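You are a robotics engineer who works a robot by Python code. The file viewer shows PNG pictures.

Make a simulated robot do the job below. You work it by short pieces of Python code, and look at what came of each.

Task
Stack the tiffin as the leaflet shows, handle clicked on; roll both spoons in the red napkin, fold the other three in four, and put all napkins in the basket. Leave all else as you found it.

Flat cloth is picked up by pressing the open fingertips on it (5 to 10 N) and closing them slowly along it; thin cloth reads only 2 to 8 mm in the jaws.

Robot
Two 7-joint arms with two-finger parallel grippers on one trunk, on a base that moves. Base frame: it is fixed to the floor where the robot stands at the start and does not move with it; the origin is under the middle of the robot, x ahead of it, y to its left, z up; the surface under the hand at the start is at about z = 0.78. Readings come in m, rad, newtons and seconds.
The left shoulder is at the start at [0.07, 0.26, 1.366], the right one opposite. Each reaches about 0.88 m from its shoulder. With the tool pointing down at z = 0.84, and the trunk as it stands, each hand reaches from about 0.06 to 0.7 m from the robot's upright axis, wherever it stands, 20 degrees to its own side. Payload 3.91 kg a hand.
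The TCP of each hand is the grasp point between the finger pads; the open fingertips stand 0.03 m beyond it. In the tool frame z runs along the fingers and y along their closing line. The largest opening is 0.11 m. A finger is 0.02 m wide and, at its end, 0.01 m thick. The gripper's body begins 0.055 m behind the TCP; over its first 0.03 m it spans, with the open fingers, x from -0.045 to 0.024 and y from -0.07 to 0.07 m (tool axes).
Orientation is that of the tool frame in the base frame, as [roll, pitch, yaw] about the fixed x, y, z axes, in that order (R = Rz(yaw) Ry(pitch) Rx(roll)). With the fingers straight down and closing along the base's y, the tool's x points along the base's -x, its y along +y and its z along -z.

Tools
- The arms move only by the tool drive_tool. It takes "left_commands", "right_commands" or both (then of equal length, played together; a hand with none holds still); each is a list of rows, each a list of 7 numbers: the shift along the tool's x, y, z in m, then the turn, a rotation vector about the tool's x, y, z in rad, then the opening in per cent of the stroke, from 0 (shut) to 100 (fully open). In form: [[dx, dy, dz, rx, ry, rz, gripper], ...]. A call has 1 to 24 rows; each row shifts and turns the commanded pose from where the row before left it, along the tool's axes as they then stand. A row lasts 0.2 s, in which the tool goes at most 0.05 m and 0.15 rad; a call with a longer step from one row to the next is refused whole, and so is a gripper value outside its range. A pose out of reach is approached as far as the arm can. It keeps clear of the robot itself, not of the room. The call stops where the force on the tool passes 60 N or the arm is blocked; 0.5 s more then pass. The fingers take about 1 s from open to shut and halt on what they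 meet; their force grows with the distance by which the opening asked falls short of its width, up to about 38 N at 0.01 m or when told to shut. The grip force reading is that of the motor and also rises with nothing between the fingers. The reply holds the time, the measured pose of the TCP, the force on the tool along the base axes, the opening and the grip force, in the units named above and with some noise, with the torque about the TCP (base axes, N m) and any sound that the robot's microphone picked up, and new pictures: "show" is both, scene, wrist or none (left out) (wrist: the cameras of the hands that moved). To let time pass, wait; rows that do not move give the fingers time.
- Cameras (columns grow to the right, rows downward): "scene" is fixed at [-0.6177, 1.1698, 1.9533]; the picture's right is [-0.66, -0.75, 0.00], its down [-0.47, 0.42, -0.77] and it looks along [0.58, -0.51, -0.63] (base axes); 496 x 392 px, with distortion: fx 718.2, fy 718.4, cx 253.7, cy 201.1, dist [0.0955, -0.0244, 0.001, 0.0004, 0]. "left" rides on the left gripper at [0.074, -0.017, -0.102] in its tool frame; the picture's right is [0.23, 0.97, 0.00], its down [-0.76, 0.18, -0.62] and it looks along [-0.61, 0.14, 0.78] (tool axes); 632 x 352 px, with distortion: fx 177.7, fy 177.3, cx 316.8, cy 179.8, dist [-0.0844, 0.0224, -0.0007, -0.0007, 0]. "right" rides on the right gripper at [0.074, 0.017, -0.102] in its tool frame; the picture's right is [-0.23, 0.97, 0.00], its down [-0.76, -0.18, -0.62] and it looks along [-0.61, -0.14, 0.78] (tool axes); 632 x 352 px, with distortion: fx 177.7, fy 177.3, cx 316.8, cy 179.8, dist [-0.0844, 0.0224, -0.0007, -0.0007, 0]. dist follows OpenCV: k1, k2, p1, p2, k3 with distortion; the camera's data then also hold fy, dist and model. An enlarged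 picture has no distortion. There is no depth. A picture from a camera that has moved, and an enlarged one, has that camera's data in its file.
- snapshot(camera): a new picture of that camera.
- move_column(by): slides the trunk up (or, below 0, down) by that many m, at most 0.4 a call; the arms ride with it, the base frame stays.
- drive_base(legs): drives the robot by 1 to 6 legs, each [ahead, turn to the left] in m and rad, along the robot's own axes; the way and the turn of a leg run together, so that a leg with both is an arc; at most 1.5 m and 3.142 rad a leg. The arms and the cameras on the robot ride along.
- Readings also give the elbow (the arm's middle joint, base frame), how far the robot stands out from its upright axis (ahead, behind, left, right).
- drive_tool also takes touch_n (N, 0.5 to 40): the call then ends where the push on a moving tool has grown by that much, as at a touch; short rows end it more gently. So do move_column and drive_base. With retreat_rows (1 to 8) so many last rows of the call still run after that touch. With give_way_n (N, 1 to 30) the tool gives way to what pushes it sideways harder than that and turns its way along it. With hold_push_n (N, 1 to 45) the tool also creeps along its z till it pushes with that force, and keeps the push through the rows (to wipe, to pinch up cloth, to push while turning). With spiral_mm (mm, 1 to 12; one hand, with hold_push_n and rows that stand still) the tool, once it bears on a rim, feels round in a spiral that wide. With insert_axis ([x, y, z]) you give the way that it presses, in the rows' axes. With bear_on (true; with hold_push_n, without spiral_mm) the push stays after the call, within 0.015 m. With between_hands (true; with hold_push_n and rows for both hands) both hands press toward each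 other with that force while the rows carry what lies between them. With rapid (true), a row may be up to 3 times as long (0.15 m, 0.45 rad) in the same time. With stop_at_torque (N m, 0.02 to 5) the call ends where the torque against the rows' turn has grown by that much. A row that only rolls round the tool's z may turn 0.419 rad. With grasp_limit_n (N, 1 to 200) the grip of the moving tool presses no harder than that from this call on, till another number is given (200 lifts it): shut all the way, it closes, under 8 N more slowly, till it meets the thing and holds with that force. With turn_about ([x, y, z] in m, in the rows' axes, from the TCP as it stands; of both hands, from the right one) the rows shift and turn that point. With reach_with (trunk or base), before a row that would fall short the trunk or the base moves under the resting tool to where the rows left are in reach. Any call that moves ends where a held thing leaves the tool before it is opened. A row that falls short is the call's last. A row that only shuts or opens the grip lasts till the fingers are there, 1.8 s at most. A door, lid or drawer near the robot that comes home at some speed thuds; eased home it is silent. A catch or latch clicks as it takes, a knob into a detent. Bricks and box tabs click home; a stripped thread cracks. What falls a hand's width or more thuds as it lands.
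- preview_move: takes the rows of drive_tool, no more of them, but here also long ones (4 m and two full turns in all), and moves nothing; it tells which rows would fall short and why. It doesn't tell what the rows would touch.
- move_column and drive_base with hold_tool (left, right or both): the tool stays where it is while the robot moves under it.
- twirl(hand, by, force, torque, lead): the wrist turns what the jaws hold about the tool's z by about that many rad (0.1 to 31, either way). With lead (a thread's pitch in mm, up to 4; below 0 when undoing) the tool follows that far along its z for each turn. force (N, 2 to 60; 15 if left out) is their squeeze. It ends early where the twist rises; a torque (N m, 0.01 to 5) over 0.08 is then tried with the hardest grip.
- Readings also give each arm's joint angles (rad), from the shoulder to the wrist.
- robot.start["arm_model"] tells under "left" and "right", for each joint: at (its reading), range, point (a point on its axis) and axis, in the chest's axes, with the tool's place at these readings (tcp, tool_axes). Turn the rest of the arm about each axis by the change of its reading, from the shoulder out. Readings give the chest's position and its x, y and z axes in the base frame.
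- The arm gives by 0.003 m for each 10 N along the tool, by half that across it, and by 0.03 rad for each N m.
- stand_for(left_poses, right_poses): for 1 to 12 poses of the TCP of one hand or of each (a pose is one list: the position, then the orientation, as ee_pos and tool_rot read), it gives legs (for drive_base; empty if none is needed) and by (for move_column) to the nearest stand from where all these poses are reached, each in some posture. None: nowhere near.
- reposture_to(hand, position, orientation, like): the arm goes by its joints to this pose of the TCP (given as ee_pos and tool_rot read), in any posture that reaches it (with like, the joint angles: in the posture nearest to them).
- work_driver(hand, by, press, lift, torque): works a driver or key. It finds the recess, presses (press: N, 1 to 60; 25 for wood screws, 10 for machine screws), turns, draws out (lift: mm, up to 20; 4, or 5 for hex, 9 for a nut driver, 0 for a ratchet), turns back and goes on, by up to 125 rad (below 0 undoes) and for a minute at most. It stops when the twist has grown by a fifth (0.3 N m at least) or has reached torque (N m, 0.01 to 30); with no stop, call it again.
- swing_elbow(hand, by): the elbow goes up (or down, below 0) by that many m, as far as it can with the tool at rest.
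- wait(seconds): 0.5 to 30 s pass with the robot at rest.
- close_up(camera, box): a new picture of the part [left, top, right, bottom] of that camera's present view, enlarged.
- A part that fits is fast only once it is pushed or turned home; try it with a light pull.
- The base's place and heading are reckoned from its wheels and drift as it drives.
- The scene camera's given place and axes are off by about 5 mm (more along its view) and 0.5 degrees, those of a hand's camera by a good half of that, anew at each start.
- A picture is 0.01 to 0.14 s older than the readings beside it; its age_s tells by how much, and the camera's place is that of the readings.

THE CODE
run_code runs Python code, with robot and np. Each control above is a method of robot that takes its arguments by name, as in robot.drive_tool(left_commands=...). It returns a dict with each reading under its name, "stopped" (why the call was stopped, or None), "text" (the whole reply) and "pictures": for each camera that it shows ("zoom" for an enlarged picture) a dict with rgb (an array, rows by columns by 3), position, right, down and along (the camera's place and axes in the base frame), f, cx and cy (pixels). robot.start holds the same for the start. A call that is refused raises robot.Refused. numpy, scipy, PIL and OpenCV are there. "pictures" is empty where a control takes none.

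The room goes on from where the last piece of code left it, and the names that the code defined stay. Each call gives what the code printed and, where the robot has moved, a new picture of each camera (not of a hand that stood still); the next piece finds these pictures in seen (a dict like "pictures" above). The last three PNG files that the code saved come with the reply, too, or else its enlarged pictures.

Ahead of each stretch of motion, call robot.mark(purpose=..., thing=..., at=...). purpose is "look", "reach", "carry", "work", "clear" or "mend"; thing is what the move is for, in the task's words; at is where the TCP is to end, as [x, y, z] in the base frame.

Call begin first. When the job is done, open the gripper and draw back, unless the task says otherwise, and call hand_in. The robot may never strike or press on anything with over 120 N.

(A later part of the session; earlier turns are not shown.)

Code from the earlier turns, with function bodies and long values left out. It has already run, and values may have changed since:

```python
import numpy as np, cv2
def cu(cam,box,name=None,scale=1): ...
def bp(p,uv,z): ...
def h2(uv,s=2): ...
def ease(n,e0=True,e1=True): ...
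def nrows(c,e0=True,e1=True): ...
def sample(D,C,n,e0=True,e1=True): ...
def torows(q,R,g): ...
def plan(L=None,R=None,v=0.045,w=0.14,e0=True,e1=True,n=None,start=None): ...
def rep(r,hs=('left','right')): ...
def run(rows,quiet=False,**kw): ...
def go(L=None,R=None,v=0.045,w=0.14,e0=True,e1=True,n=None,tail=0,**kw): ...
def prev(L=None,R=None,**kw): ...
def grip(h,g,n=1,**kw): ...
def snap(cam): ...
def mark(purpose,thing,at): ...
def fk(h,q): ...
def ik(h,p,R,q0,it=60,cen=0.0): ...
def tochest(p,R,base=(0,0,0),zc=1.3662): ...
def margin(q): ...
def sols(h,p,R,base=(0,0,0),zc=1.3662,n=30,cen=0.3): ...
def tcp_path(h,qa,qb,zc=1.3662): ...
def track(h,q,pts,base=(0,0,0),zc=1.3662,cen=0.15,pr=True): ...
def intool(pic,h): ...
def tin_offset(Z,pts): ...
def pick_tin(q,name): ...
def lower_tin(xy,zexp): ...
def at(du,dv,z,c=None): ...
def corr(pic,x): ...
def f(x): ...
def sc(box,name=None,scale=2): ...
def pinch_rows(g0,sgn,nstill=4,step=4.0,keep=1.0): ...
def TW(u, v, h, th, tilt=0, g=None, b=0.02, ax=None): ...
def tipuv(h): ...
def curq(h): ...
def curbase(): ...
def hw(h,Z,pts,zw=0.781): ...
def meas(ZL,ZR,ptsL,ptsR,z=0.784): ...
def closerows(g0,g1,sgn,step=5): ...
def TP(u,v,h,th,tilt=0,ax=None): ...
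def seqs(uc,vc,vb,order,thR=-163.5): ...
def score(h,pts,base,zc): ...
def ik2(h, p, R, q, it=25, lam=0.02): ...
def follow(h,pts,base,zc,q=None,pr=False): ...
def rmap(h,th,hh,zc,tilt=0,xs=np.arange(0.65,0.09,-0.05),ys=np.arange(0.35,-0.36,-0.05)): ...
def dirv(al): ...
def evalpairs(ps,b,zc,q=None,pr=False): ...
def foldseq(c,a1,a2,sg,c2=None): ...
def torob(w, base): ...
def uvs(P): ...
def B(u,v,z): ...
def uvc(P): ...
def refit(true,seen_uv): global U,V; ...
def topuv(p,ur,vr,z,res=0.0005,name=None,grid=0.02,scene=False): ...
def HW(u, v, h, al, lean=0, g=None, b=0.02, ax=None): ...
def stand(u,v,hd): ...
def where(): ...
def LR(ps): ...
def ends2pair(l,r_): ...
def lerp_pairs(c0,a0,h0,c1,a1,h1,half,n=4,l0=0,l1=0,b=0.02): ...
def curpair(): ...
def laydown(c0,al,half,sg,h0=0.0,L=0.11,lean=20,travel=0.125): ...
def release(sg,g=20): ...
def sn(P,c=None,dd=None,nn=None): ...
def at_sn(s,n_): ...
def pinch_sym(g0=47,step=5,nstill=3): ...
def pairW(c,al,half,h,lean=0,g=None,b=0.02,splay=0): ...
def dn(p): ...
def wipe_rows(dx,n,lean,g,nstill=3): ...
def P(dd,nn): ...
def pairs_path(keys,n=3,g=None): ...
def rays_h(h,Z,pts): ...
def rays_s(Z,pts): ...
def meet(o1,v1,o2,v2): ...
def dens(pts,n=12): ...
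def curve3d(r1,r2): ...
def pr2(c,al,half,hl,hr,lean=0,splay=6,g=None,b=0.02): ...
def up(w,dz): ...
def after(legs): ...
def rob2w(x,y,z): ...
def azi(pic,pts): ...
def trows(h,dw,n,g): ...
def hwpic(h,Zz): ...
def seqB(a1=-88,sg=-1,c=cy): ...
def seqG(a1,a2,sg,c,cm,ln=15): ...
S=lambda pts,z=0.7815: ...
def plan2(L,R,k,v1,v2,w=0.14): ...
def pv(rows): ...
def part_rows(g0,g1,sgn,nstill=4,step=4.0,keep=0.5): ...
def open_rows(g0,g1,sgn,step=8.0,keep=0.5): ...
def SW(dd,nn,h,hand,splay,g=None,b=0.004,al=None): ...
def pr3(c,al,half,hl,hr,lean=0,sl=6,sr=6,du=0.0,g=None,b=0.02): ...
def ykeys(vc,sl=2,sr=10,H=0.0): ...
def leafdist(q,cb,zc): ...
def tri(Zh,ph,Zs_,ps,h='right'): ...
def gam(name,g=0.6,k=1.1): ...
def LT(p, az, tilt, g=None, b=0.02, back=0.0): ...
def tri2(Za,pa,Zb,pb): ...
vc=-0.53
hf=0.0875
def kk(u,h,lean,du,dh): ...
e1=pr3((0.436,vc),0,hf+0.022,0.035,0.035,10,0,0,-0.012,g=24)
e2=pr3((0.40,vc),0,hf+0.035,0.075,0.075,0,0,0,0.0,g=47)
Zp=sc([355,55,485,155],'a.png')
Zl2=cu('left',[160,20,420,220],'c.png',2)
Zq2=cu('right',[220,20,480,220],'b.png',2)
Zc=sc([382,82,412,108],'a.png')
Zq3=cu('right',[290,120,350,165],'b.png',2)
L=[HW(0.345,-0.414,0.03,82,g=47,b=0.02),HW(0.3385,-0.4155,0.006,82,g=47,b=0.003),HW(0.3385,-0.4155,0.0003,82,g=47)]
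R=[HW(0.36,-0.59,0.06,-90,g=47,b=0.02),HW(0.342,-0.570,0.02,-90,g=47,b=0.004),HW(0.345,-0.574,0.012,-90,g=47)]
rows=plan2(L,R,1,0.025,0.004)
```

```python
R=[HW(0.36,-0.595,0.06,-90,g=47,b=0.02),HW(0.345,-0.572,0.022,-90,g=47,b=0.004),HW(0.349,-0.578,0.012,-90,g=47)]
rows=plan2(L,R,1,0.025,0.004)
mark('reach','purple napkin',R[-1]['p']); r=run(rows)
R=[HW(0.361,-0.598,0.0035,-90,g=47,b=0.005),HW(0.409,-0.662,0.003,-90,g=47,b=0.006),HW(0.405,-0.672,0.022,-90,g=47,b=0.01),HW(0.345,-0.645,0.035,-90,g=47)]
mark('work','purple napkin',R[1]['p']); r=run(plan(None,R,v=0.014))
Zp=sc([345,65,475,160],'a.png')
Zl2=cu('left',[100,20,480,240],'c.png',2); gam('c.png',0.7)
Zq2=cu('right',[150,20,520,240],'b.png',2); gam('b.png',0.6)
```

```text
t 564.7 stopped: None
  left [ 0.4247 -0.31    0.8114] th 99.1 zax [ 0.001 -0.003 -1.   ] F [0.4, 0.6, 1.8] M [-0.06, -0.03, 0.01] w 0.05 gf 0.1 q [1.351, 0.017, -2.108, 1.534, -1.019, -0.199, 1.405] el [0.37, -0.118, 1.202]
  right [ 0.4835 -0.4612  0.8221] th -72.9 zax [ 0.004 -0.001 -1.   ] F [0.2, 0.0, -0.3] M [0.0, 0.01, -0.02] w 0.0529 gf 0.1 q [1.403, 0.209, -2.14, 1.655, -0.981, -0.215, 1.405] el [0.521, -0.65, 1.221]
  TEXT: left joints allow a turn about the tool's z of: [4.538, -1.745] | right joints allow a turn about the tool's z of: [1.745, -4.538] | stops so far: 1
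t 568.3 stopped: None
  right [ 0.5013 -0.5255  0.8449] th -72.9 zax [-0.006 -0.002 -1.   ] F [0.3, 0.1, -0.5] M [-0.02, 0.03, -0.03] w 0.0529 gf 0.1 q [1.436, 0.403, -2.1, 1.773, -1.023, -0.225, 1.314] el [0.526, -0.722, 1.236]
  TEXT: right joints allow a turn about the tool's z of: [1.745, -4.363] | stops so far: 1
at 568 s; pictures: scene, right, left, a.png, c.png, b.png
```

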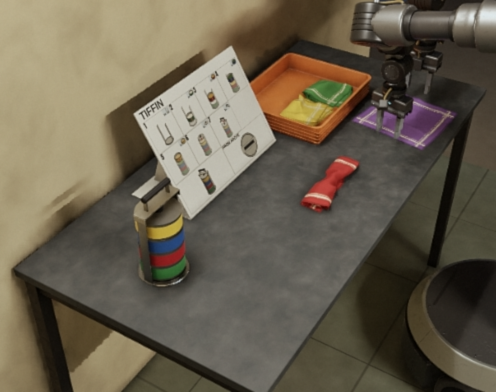

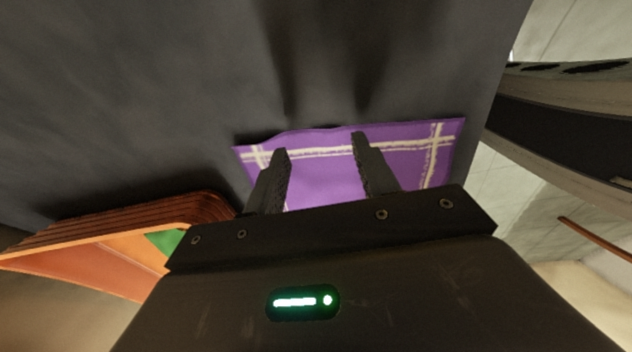

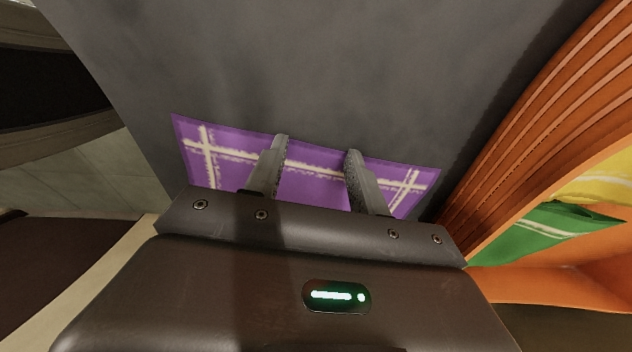

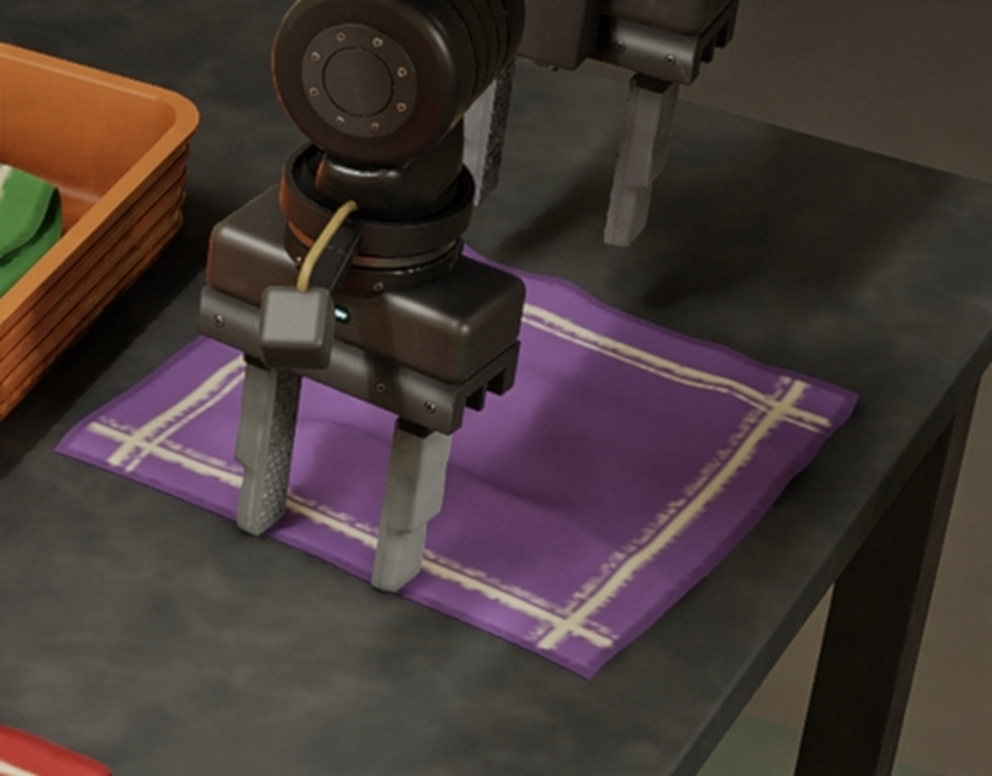

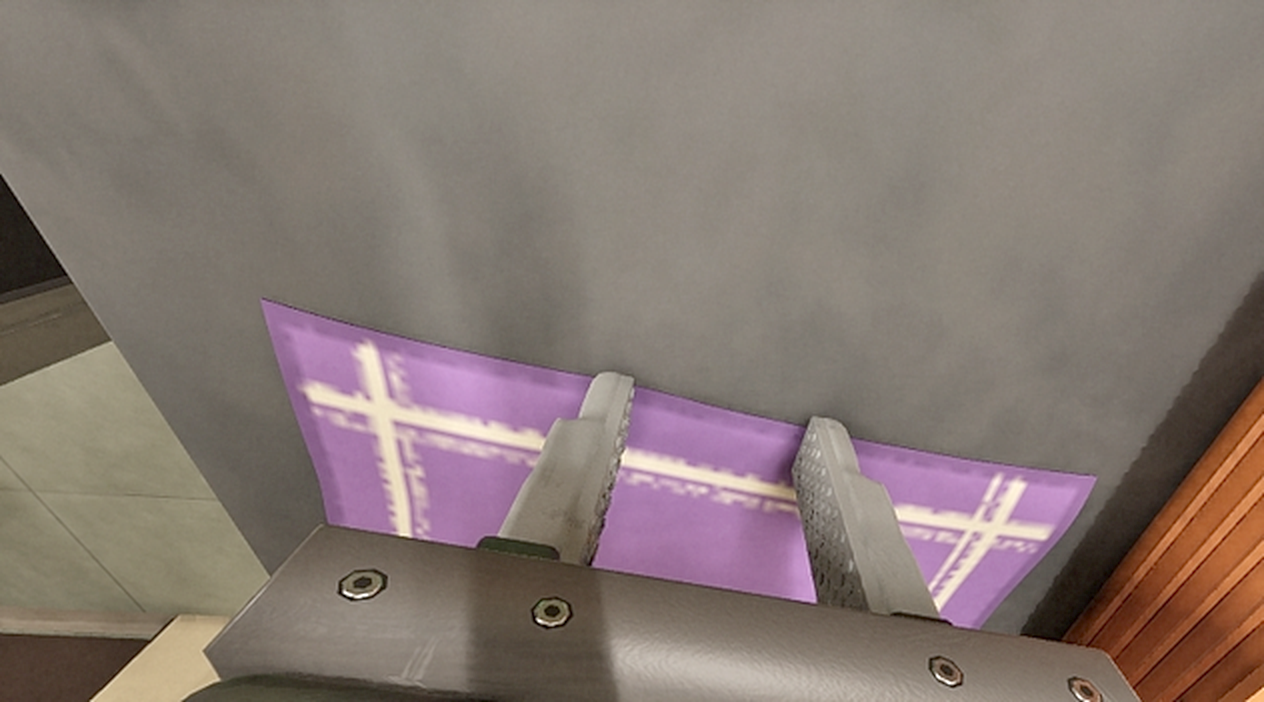

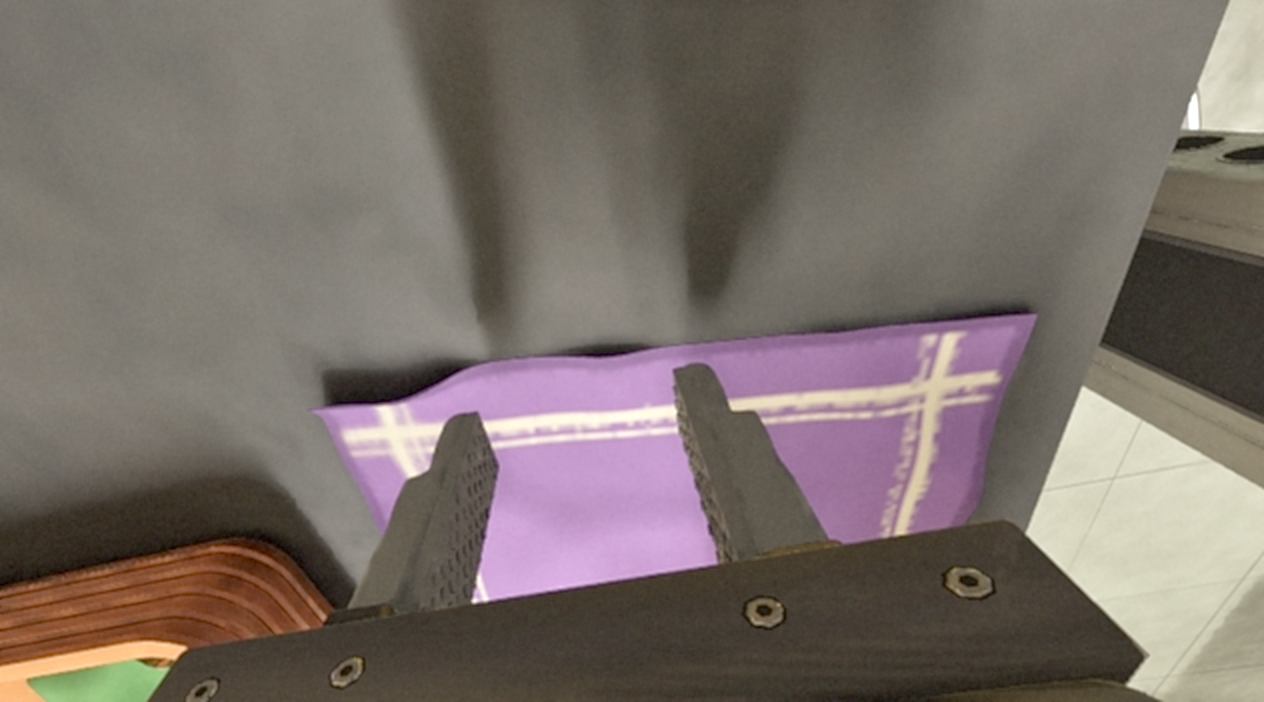

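```python
a_=hw('left',Zl2,[(261,297),(1096,476),(720,403)],0.781); print(a_, (a_[0]+a_[1])/2, np.linalg.norm(a_[0]-a_[1]))
b_=hw('right',Zq2,[(1036,314),(680,347),(500,360),(800,334)],0.781); print(b_, hw('right',Zq2,[(309,411)],0.79),hw('right',Zq2,[(309,411)],0.785),hw('right',Zq2,[(325,372)],0.78))
print('scene',uvs(bp(Zp,h2([(590,679),(859,396),(54,451),(620,305)]),0.781)).round(4))
print(tipuv('left'),tipuv('right'))
```

```text
[[ 0.2224 -0.3894  0.781 ]
 [ 0.454  -0.4217  0.781 ]
 [ 0.3367 -0.4076  0.781 ]] [ 0.3382 -0.4055  0.781 ] 0.2339099023859028
[[ 0.2029 -0.6307  0.781 ]
 [ 0.3126 -0.6457  0.781 ]
 [ 0.371  -0.655   0.781 ]
 [ 0.2747 -0.6412  0.781 ]] [[ 0.4362 -0.656   0.79  ]] [[ 0.4395 -0.6541  0.785 ]] [[ 0.4299 -0.6641  0.78  ]]
scene [[ 0.2204 -0.3933  0.781 ]
 [ 0.2031 -0.6378  0.781 ]
 [ 0.4573 -0.4288  0.781 ]
 [ 0.3098 -0.6529  0.781 ]]
[ 0.3368 -0.4155  0.0014] [ 0.3461 -0.6442  0.0349]
at 568 s; pictures: none, as the robot has not moved
```

```python
cb,zc=curbase()
cf=np.array([0.374,-0.57]); hf=0.1115
KK=[pairW((0.345,-0.535),-10,hf,0.06),pairW((0.365,-0.56),-32,hf,0.115),pairW(cf,-42,hf,0.112)]+laydown(cf,-42,hf,-1,0.0,0.103,18,0.12)
print(evalpairs(KK,cb,zc,{h:curq(h) for h in ('left','right')}))
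R=[HW(0.323,-0.639,0.018,-97,g=47,b=0.008),HW(0.3205,-0.6385,0.002,-97.5,g=47)]
mark('reach','purple napkin',R[-1]['p']); r=run(plan(None,R,v=0.012),quiet=True)
mark('work','purple napkin',R[-1]['p'])
r=run({'left':pinch_rows(47,+1,3,keep=0.5),'right':pinch_rows(47,-1,3,keep=0.5)},hold_push_n=6.5)
Zp=sc([345,65,475,160],'a.png')
Zl2=cu('left',[100,20,480,240],'c.png',2); gam('c.png',0.7)
Zq2=cu('right',[150,20,520,240],'b.png',2); gam('b.png',0.6)
print(curpair())
```

```text
[[ 0.4   0.28  0.19  0.22  0.43  0.52]
 [ 0.43  0.41  0.4   0.39  0.33 -0.11]]
t 573.4 stopped: None
  left [ 0.4366 -0.3077  0.8112] th 99.3 zax [ 0.001 -0.005 -1.   ] F [-0.4, 0.9, 5.2] M [-0.1, -0.04, 0.0] w 0.0022 gf 19.7 q [1.353, 0.012, -2.103, 1.484, -1.016, -0.171, 1.37] el [0.37, -0.12, 1.202]
  right [ 0.4862 -0.5261  0.8113] th -80.1 zax [ 0.     0.007 -1.   ] F [-1.3, -0.7, 7.1] M [0.0, 0.09, -0.02] w 0.0022 gf 11.7 q [1.358, 0.393, -2.112, 1.74, -0.976, -0.293, 1.414] el [0.52, -0.72, 1.2069]
  TEXT: left joints allow a turn about the tool's z of: [4.538, -1.745] | right joints allow a turn about the tool's z of: [1.745, -4.538] | stops so far: 1
(array([ 0.3402, -0.5286]), np.float64(-4.36837370171499), np.float64(0.11180182460049988))
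at 573 s; pictures: scene, right, left, a.png, c.png, b.png
```

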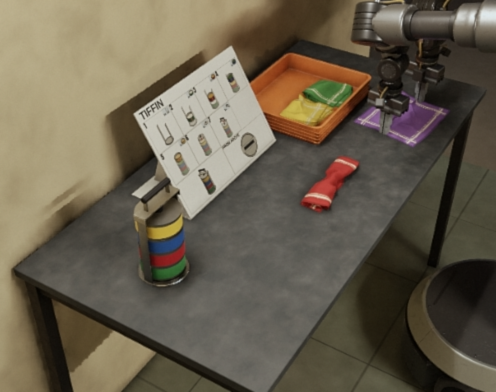

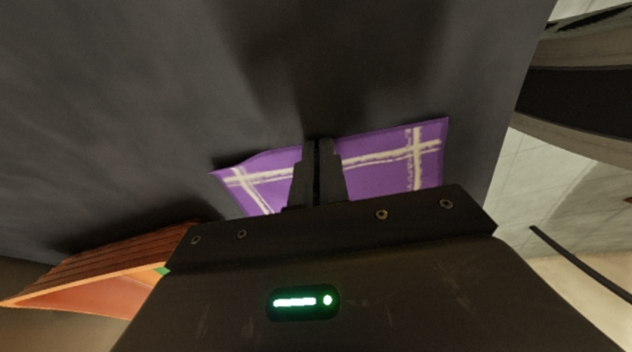

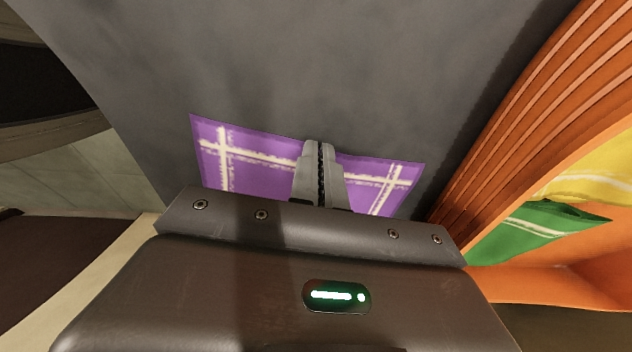

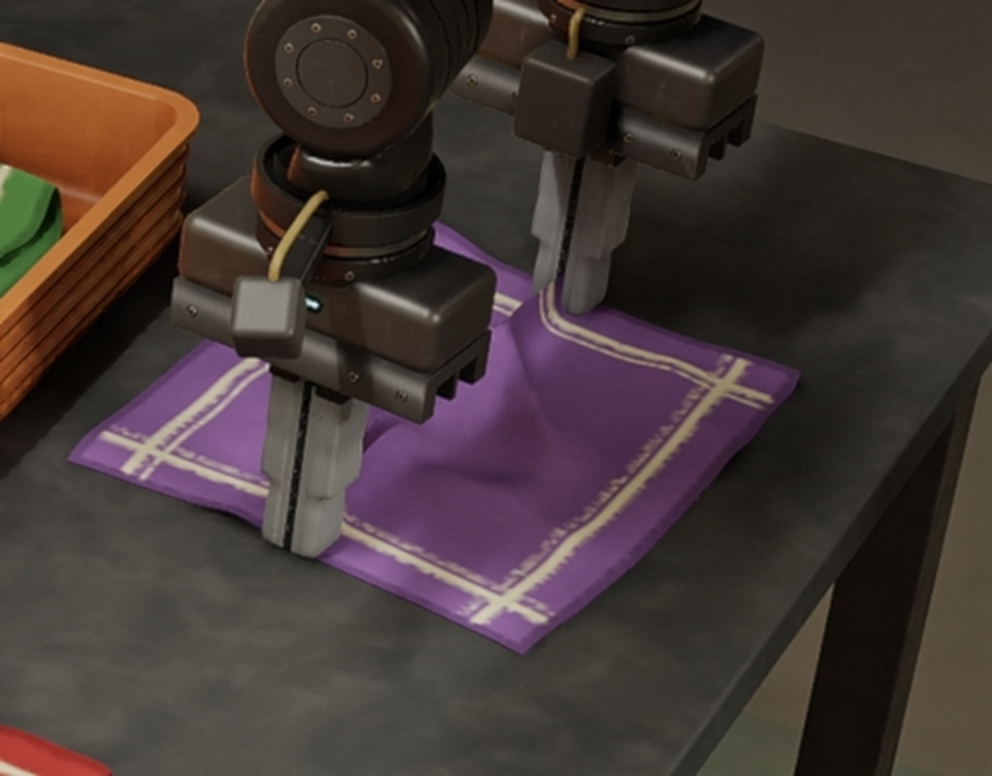

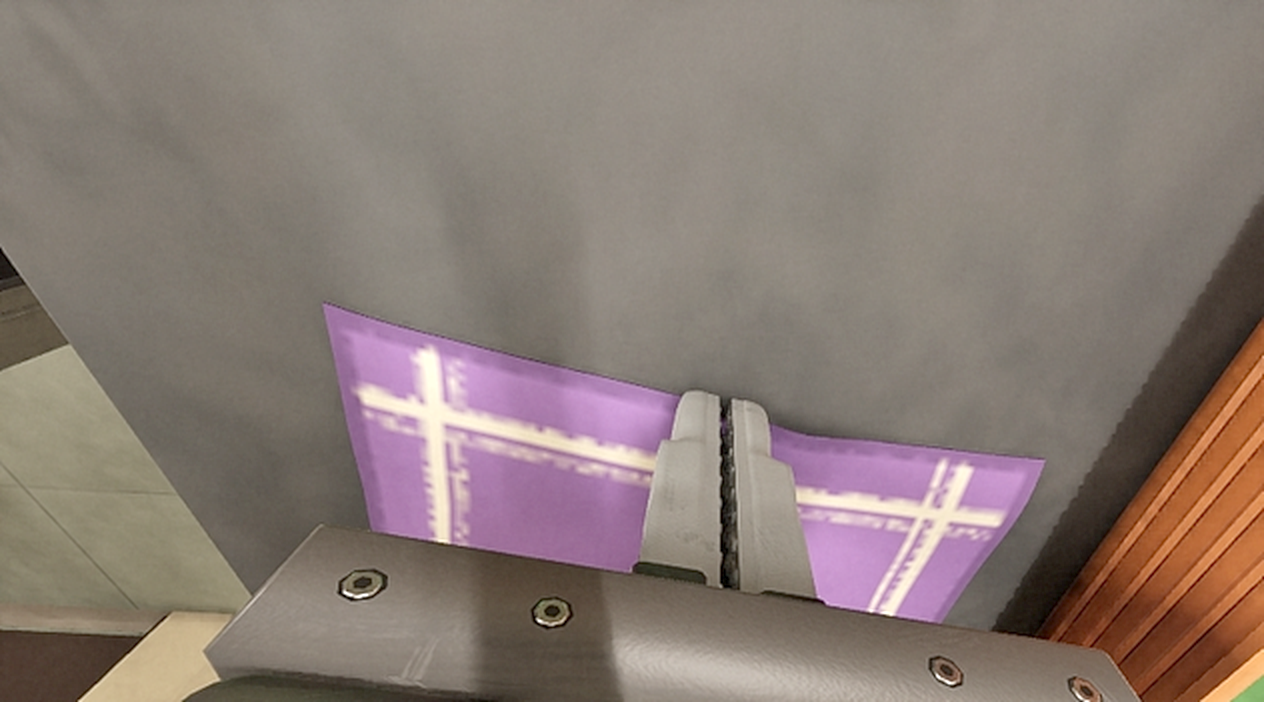

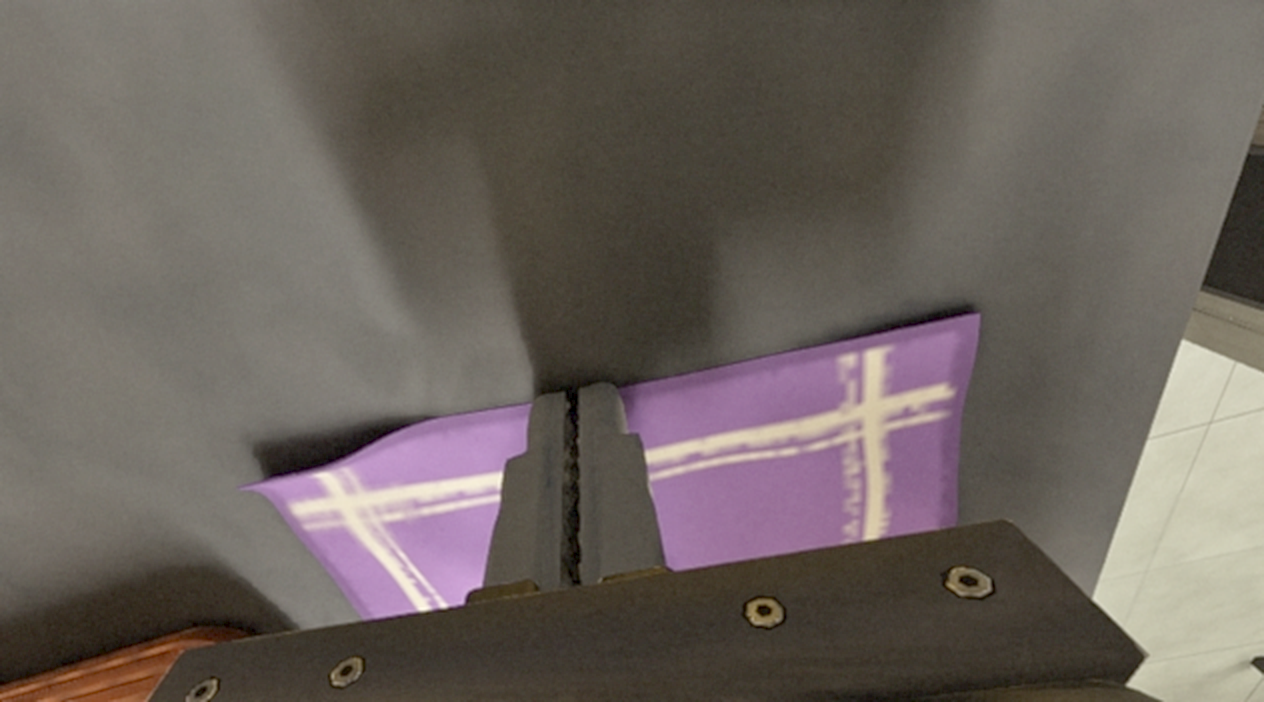

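```python
a_=hw('left',Zl2,[(323,302),(1045,461)],0.781); print(np.linalg.norm(a_[:,:2]-tipuv('left')[:2],axis=1))
b_=np.r_[hw('right',Zq2,[(980,313)],0.781),hw('right',Zq2,[(238,488)],0.789)]; print(np.linalg.norm(b_[:,:2]-tipuv('right')[:2],axis=1))
qs={h:curq(h) for h in ('left','right')}
evalpairs(KK[2:],cb,zc,qs,True)
for cf_,al_,ln_ in [((0.374,-0.57),-42,10),((0.376,-0.61),-42,18),((0.376,-0.61),-42,14),((0.385,-0.66),-42,18)]:
    K2=[pairW(cf_,al_,hf,0.112)]+laydown(cf_,al_,hf,-1,0.0,0.103,ln_,0.12)
    m=evalpairs(K2,cb,zc,qs)
    dd_=-dirv(al_); ce=np.array(cf_)+0.081*dd_
    m2=evalpairs([pairW(ce,al_+90,0.053,0.002,0,splay=4),pairW(ce,al_+90,0.053,0.12,0,splay=6)],cb,zc,qs)
    print(cf_,al_,ln_,m.tolist(),m2.tolist())
```

```text
[0.103  0.0989]
[0.1028 0.1031]
left [ 0.449 -0.487  0.922] [ 1.58 -0.21 -2.12  1.1  -1.07  0.25  0.66] e 0.0000 el [ 0.43  0.16 -0.01]
left [ 0.44  -0.479  0.91 ] [ 1.56 -0.18 -2.11  1.15 -1.06  0.2   0.68] e 0.0000 el [ 0.44  0.17 -0.02]
left [ 0.401 -0.444  0.867] [ 1.44  0.02 -2.01  1.47 -1.02 -0.17  0.74] e 0.0000 el [ 0.44  0.24 -0.06]
left [ 0.353 -0.401  0.825] [ 1.31  0.23 -2.05  1.77 -0.83 -0.57  0.69] e 0.0000 el [ 0.43  0.32 -0.11]
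right [ 0.299 -0.653  0.922] [ 1.64  0.44 -2.15  2.12 -1.06 -0.22  2.3 ] e 0.0000 el [ 0.42 -0.4   0.01]
right [ 0.29  -0.645  0.91 ] [ 1.6   0.42 -2.15  2.12 -1.06 -0.26  2.33] e 0.0000 el [ 0.43 -0.39 -0.01]
right [ 0.252 -0.61   0.867] [ 1.49  0.18 -2.23  2.14 -1.13 -0.48  2.63] e 0.0000 el [ 0.44 -0.31 -0.05]
right [ 0.203 -0.566  0.825] [ 1.27 -0.1  -2.25  2.04 -1.45 -0.61  2.99] e 0.0108 el [ 0.42 -0.2  -0.13]
(0.374, -0.57) -42 10 [[0.19, 0.22, 0.38, 0.49], [0.4, 0.39, 0.36, 0.14]] [[0.29, 0.14], [0.45, 0.45]]
(0.376, -0.61) -42 18 [[0.07, 0.1, 0.33, 0.53], [0.39, 0.38, 0.33, -0.08]] [[0.2, 0.16], [0.45, 0.45]]
(0.376, -0.61) -42 14 [[0.07, 0.1, 0.3, 0.49], [0.39, 0.38, 0.34, 0.07]] [[0.2, 0.16], [0.45, 0.45]]
(0.385, -0.66) -42 18 [[-1.19, -0.92, 0.19, 0.44], [0.4, 0.4, 0.34, 0.05]] [[0.08, 0.09], [0.45, 0.45]]
at 573 s; pictures: none, as the robot has not moved
```

```python
cf=np.array([0.372,-0.575]); hf=0.1122
KK=[pairW((0.341,-0.529),-6,hf,0.06,g=0),pairW((0.347,-0.538),-14,hf,0.108,g=0),pairW((0.360,-0.557),-28,hf,0.118,g=0),pairW(cf,-42,hf,0.113,g=0)]
rows=plan([k[0] for k in KK],[k[1] for k in KK],v=0.02,w=0.08)
if pv(rows):
    mark('work','purple napkin',KK[-1][0]['p']); r=run(rows)
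Zp=sc([345,35,475,150],'a.png')
Zl2=cu('left',[200,40,440,220],'c.png',2); gam('c.png',0.7)
Zq2=cu('right',[200,40,440,220],'b.png',2); gam('b.png',0.6)
```

```text
14 rows; every row is in reach
t 576.6 stopped: None
  left [ 0.5542 -0.3503  0.9198] th 65.2 zax [-0.005  0.002 -1.   ] F [-0.2, 0.6, 0.0] M [-0.08, -0.05, 0.01] w 0.0022 gf 19.2 q [1.587, -0.232, -2.149, 1.079, -1.058, 0.279, 0.672] el [0.391, -0.208, 1.287]
  right [ 0.4595 -0.5528  0.9207] th -114.9 zax [ 0.002 -0.004 -1.   ] F [0.2, 0.1, -0.3] M [-0.02, 0.02, -0.02] w 0.0022 gf 11.3 q [1.546, 0.501, -2.004, 2.117, -1.199, -0.244, 2.283] el [0.527, -0.756, 1.276]
  TEXT: left joints allow a turn about the tool's z of: [4.014, -2.618] | right joints allow a turn about the tool's z of: [0.698, -5.236] | stops so far: 1
at 577 s; pictures: scene, right, left, a.png, c.png, b.png
```

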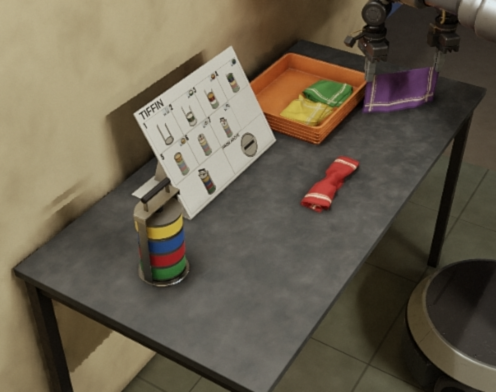

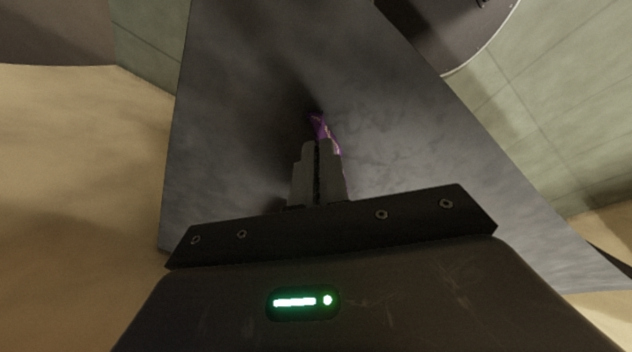

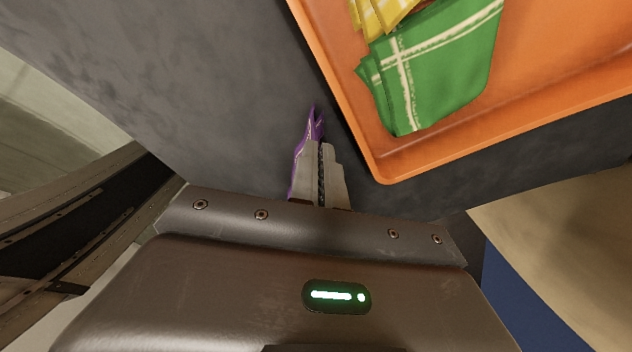

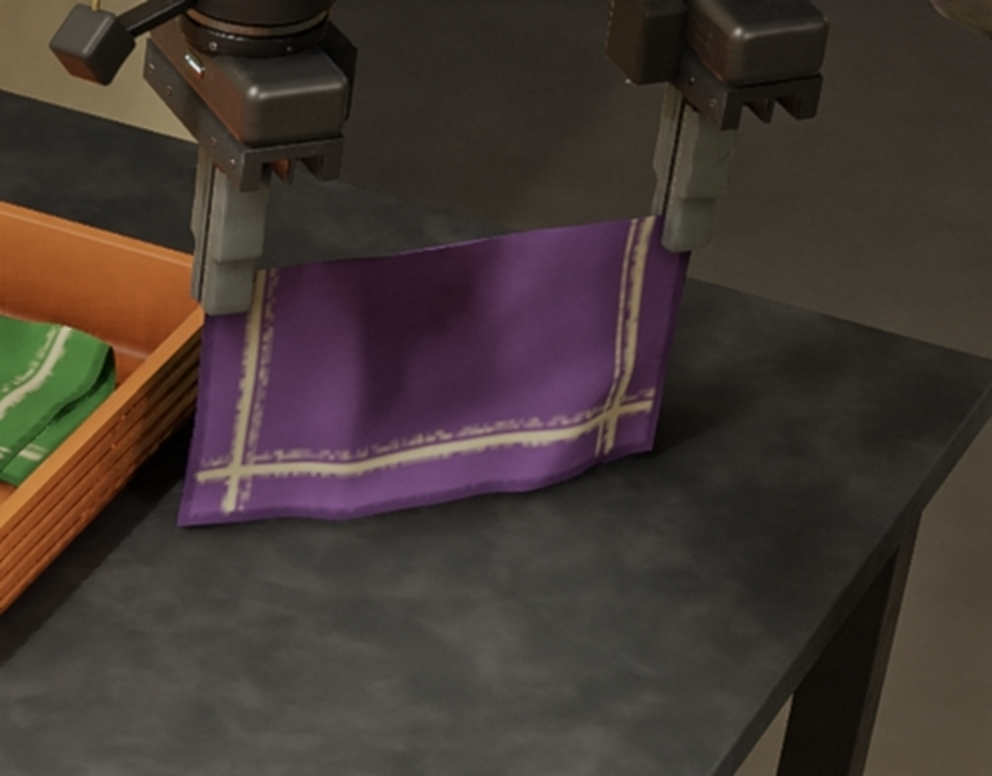

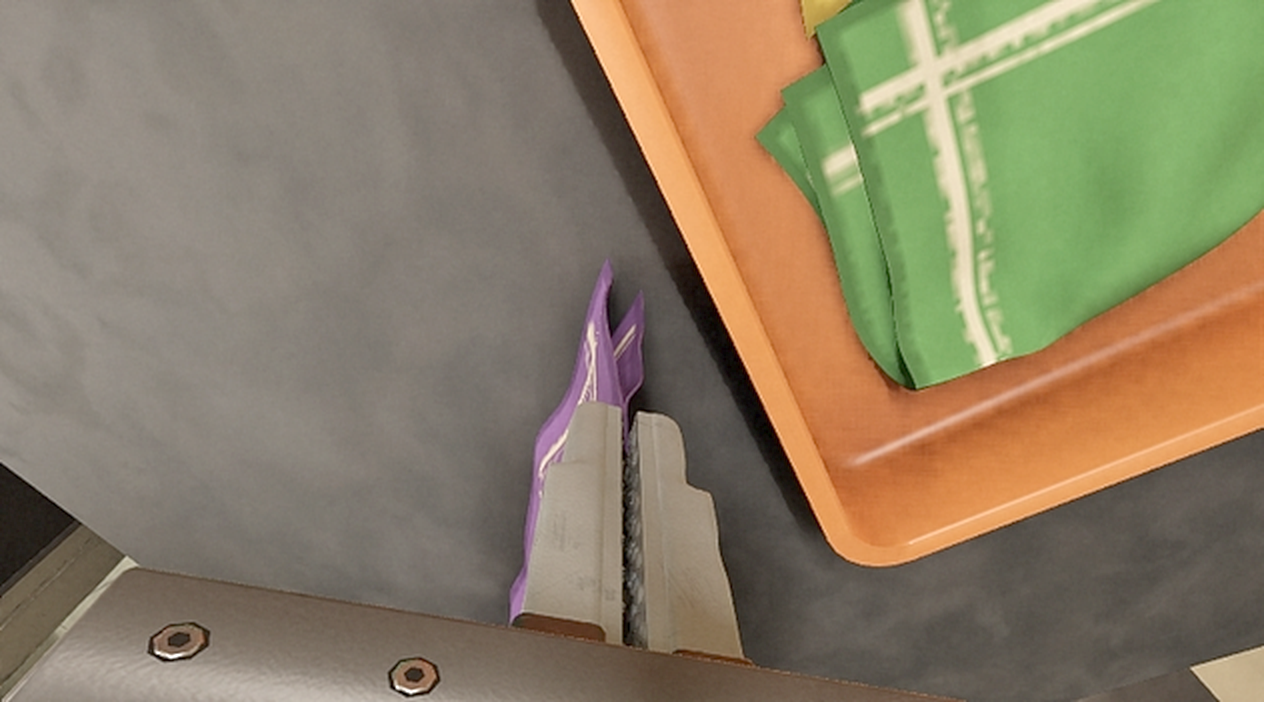

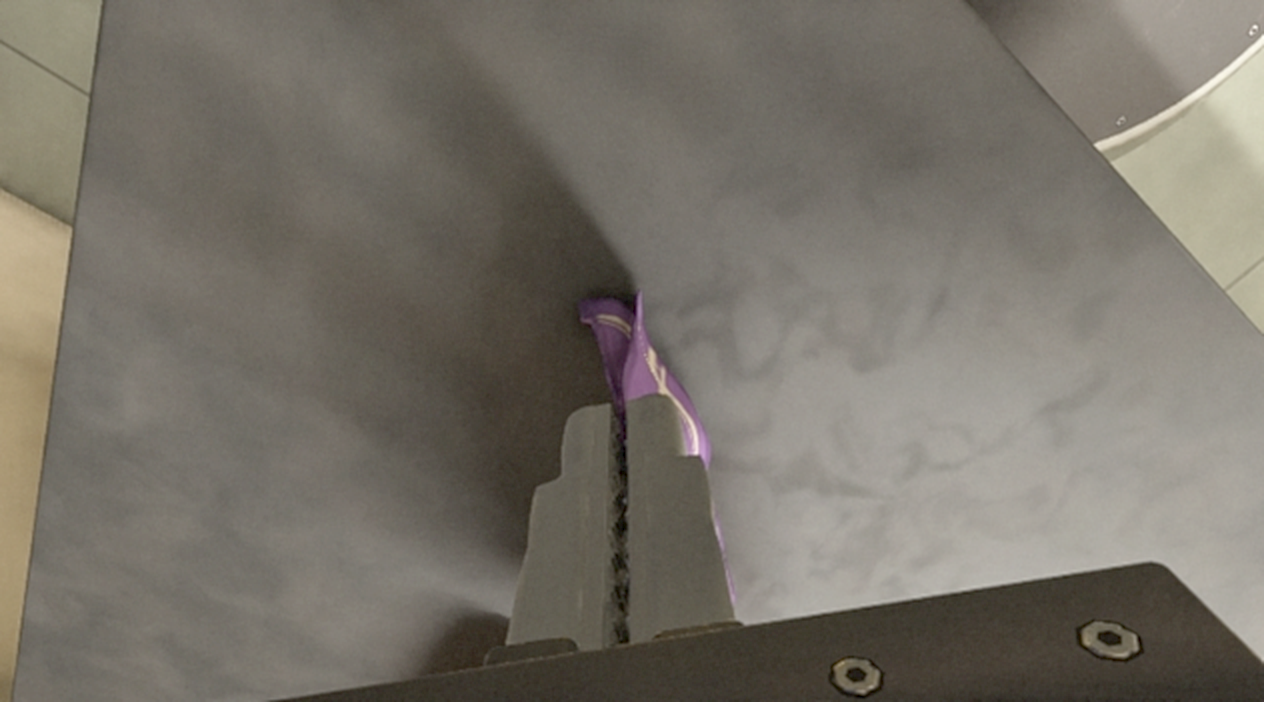

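```python
KK=laydown(cf,-42,hf,-1,0.0,0.105,13,0.12)
rows=plan([k[0] for k in KK],[k[1] for k in KK],v=0.015,w=0.06)
rel=release(-1,20)
rr={h:rows[h]+rel[h] for h in rows}
if pv(rr):
    mark('work','purple napkin',KK[-1][0]['p']); r=run(rows)
Zp=sc([355,65,475,160],'a.png')
Zl2=cu('left',[200,20,520,240],'c.png',2); gam('c.png',0.7)
Zq2=cu('right',[120,20,440,240],'b.png',2); gam('b.png',0.6)
```

```text
17 rows; every row is in reach
t 580.0 stopped: None
  left [ 0.4377 -0.2964  0.8251] th 65.2 zax [ 0.198 -0.095 -0.976] F [0.0, 0.6, 0.1] M [-0.05, -0.02, 0.0] w 0.0022 gf 20.2 q [1.424, 0.11, -2.208, 1.716, -0.782, -0.396, 0.822] el [0.365, -0.081, 1.226]
  right [ 0.3427 -0.5011  0.8251] th -114.8 zax [ 0.197 -0.097 -0.976] F [0.3, 0.1, -0.3] M [-0.03, 0.04, -0.03] w 0.0022 gf 11.4 q [1.347, -0.079, -2.32, 2.1, -1.272, -0.599, 2.953] el [0.486, -0.55, 1.195]
  TEXT: left joints allow a turn about the tool's z of: [4.014, -2.443] | right joints allow a turn about the tool's z of: [0.0, -5.934] | stops so far: 1
at 580 s; pictures: scene, right, left, a.png, c.png, b.png
```

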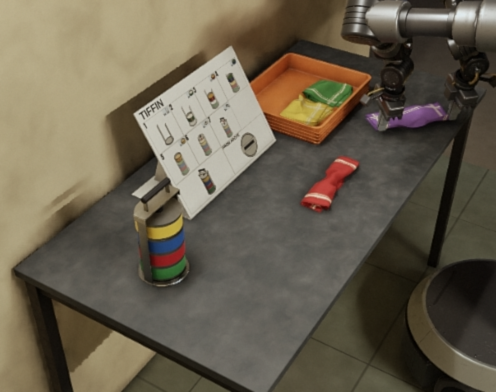

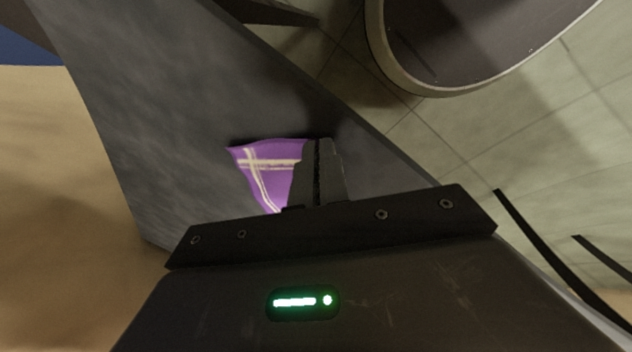

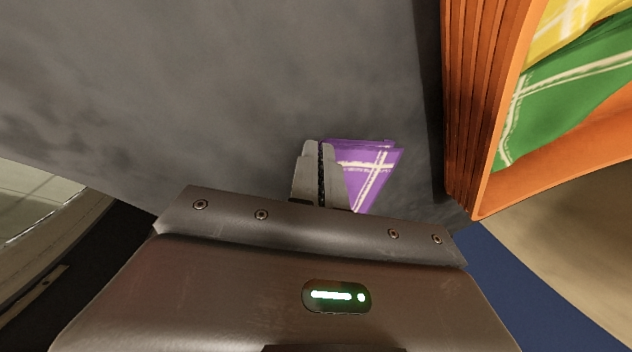

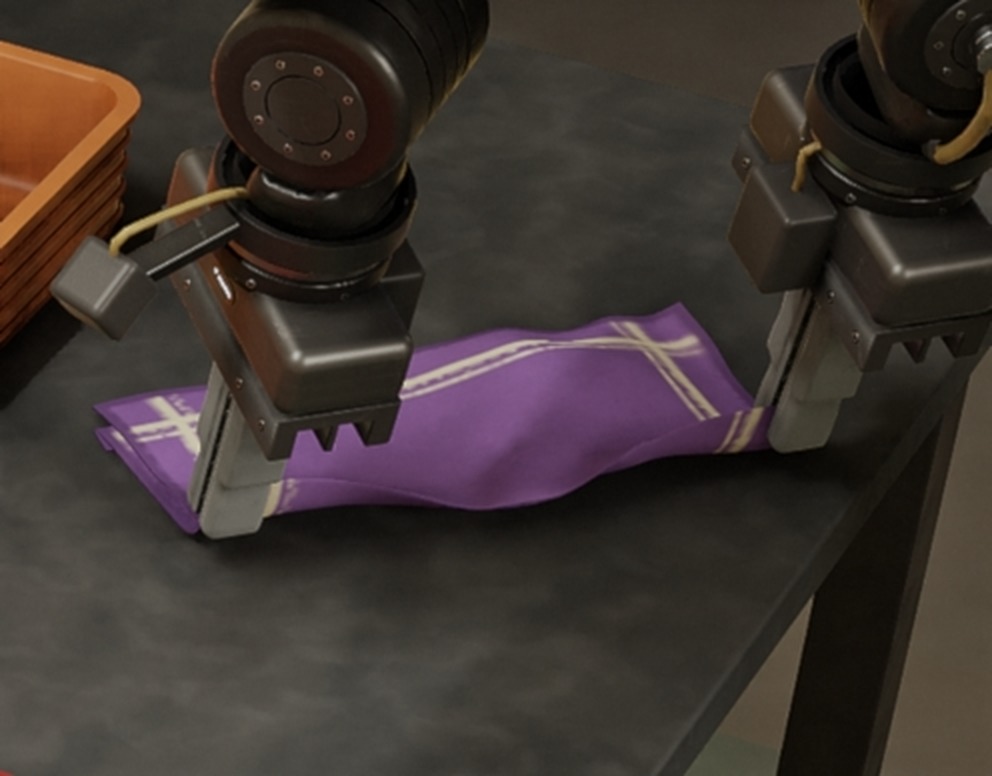

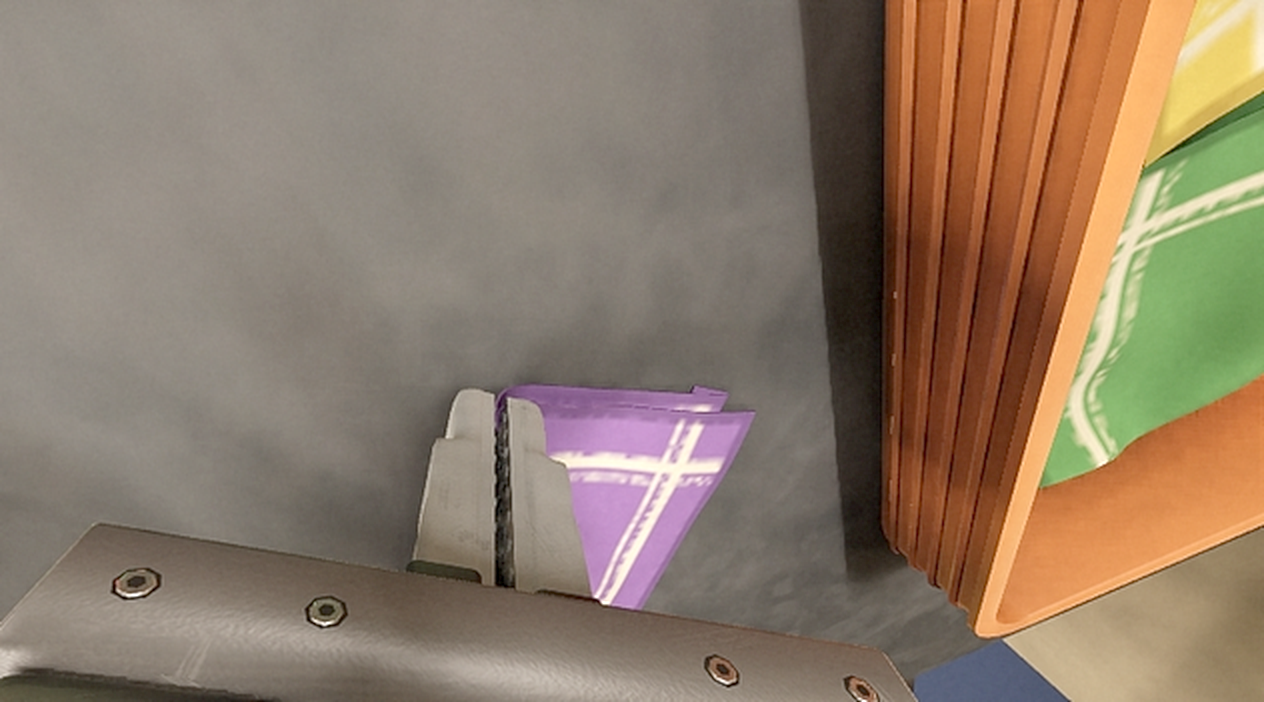

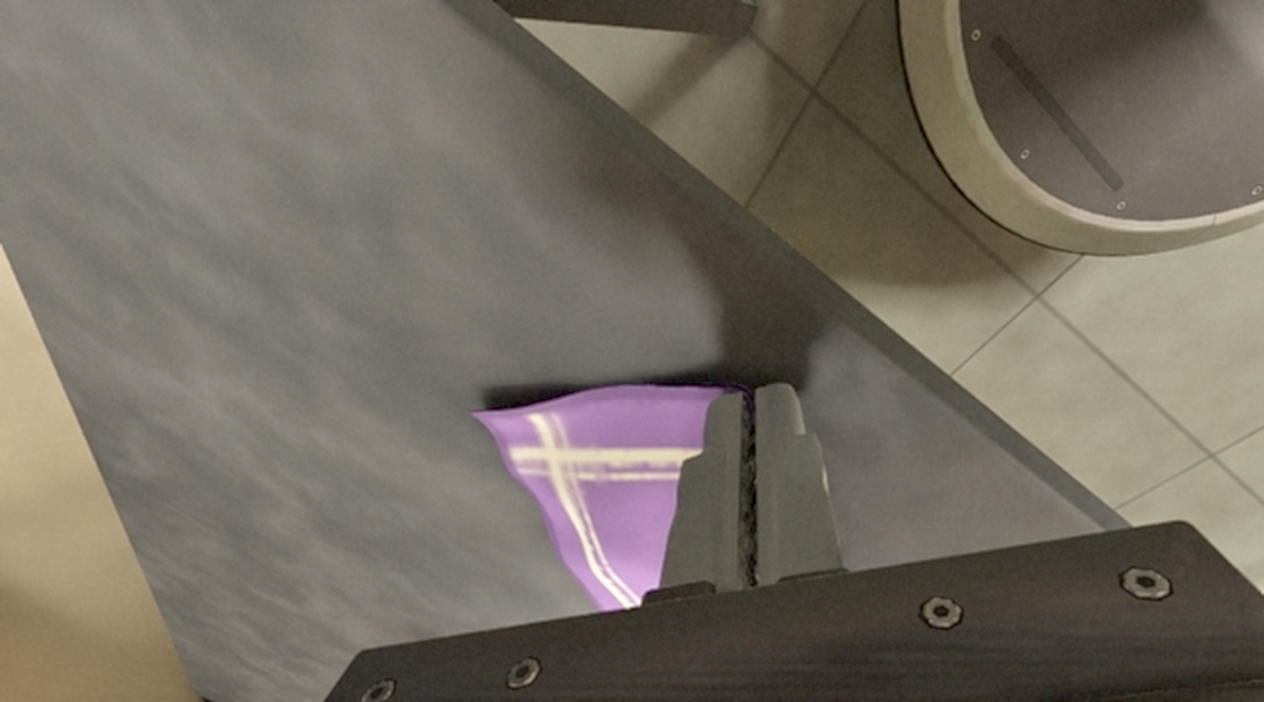

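```python
Zl3=cu('left',[350,125,420,175],'c.png',2); gam('c.png',0.7)
Zc=sc([362,105,392,132],'a.png'); gam('a.png',0.7)
Zq3=cu('right',[215,125,305,185],'b.png',2); gam('b.png',0.6)
```

```text
at 580 s; pictures: c.png, a.png, b.png
```

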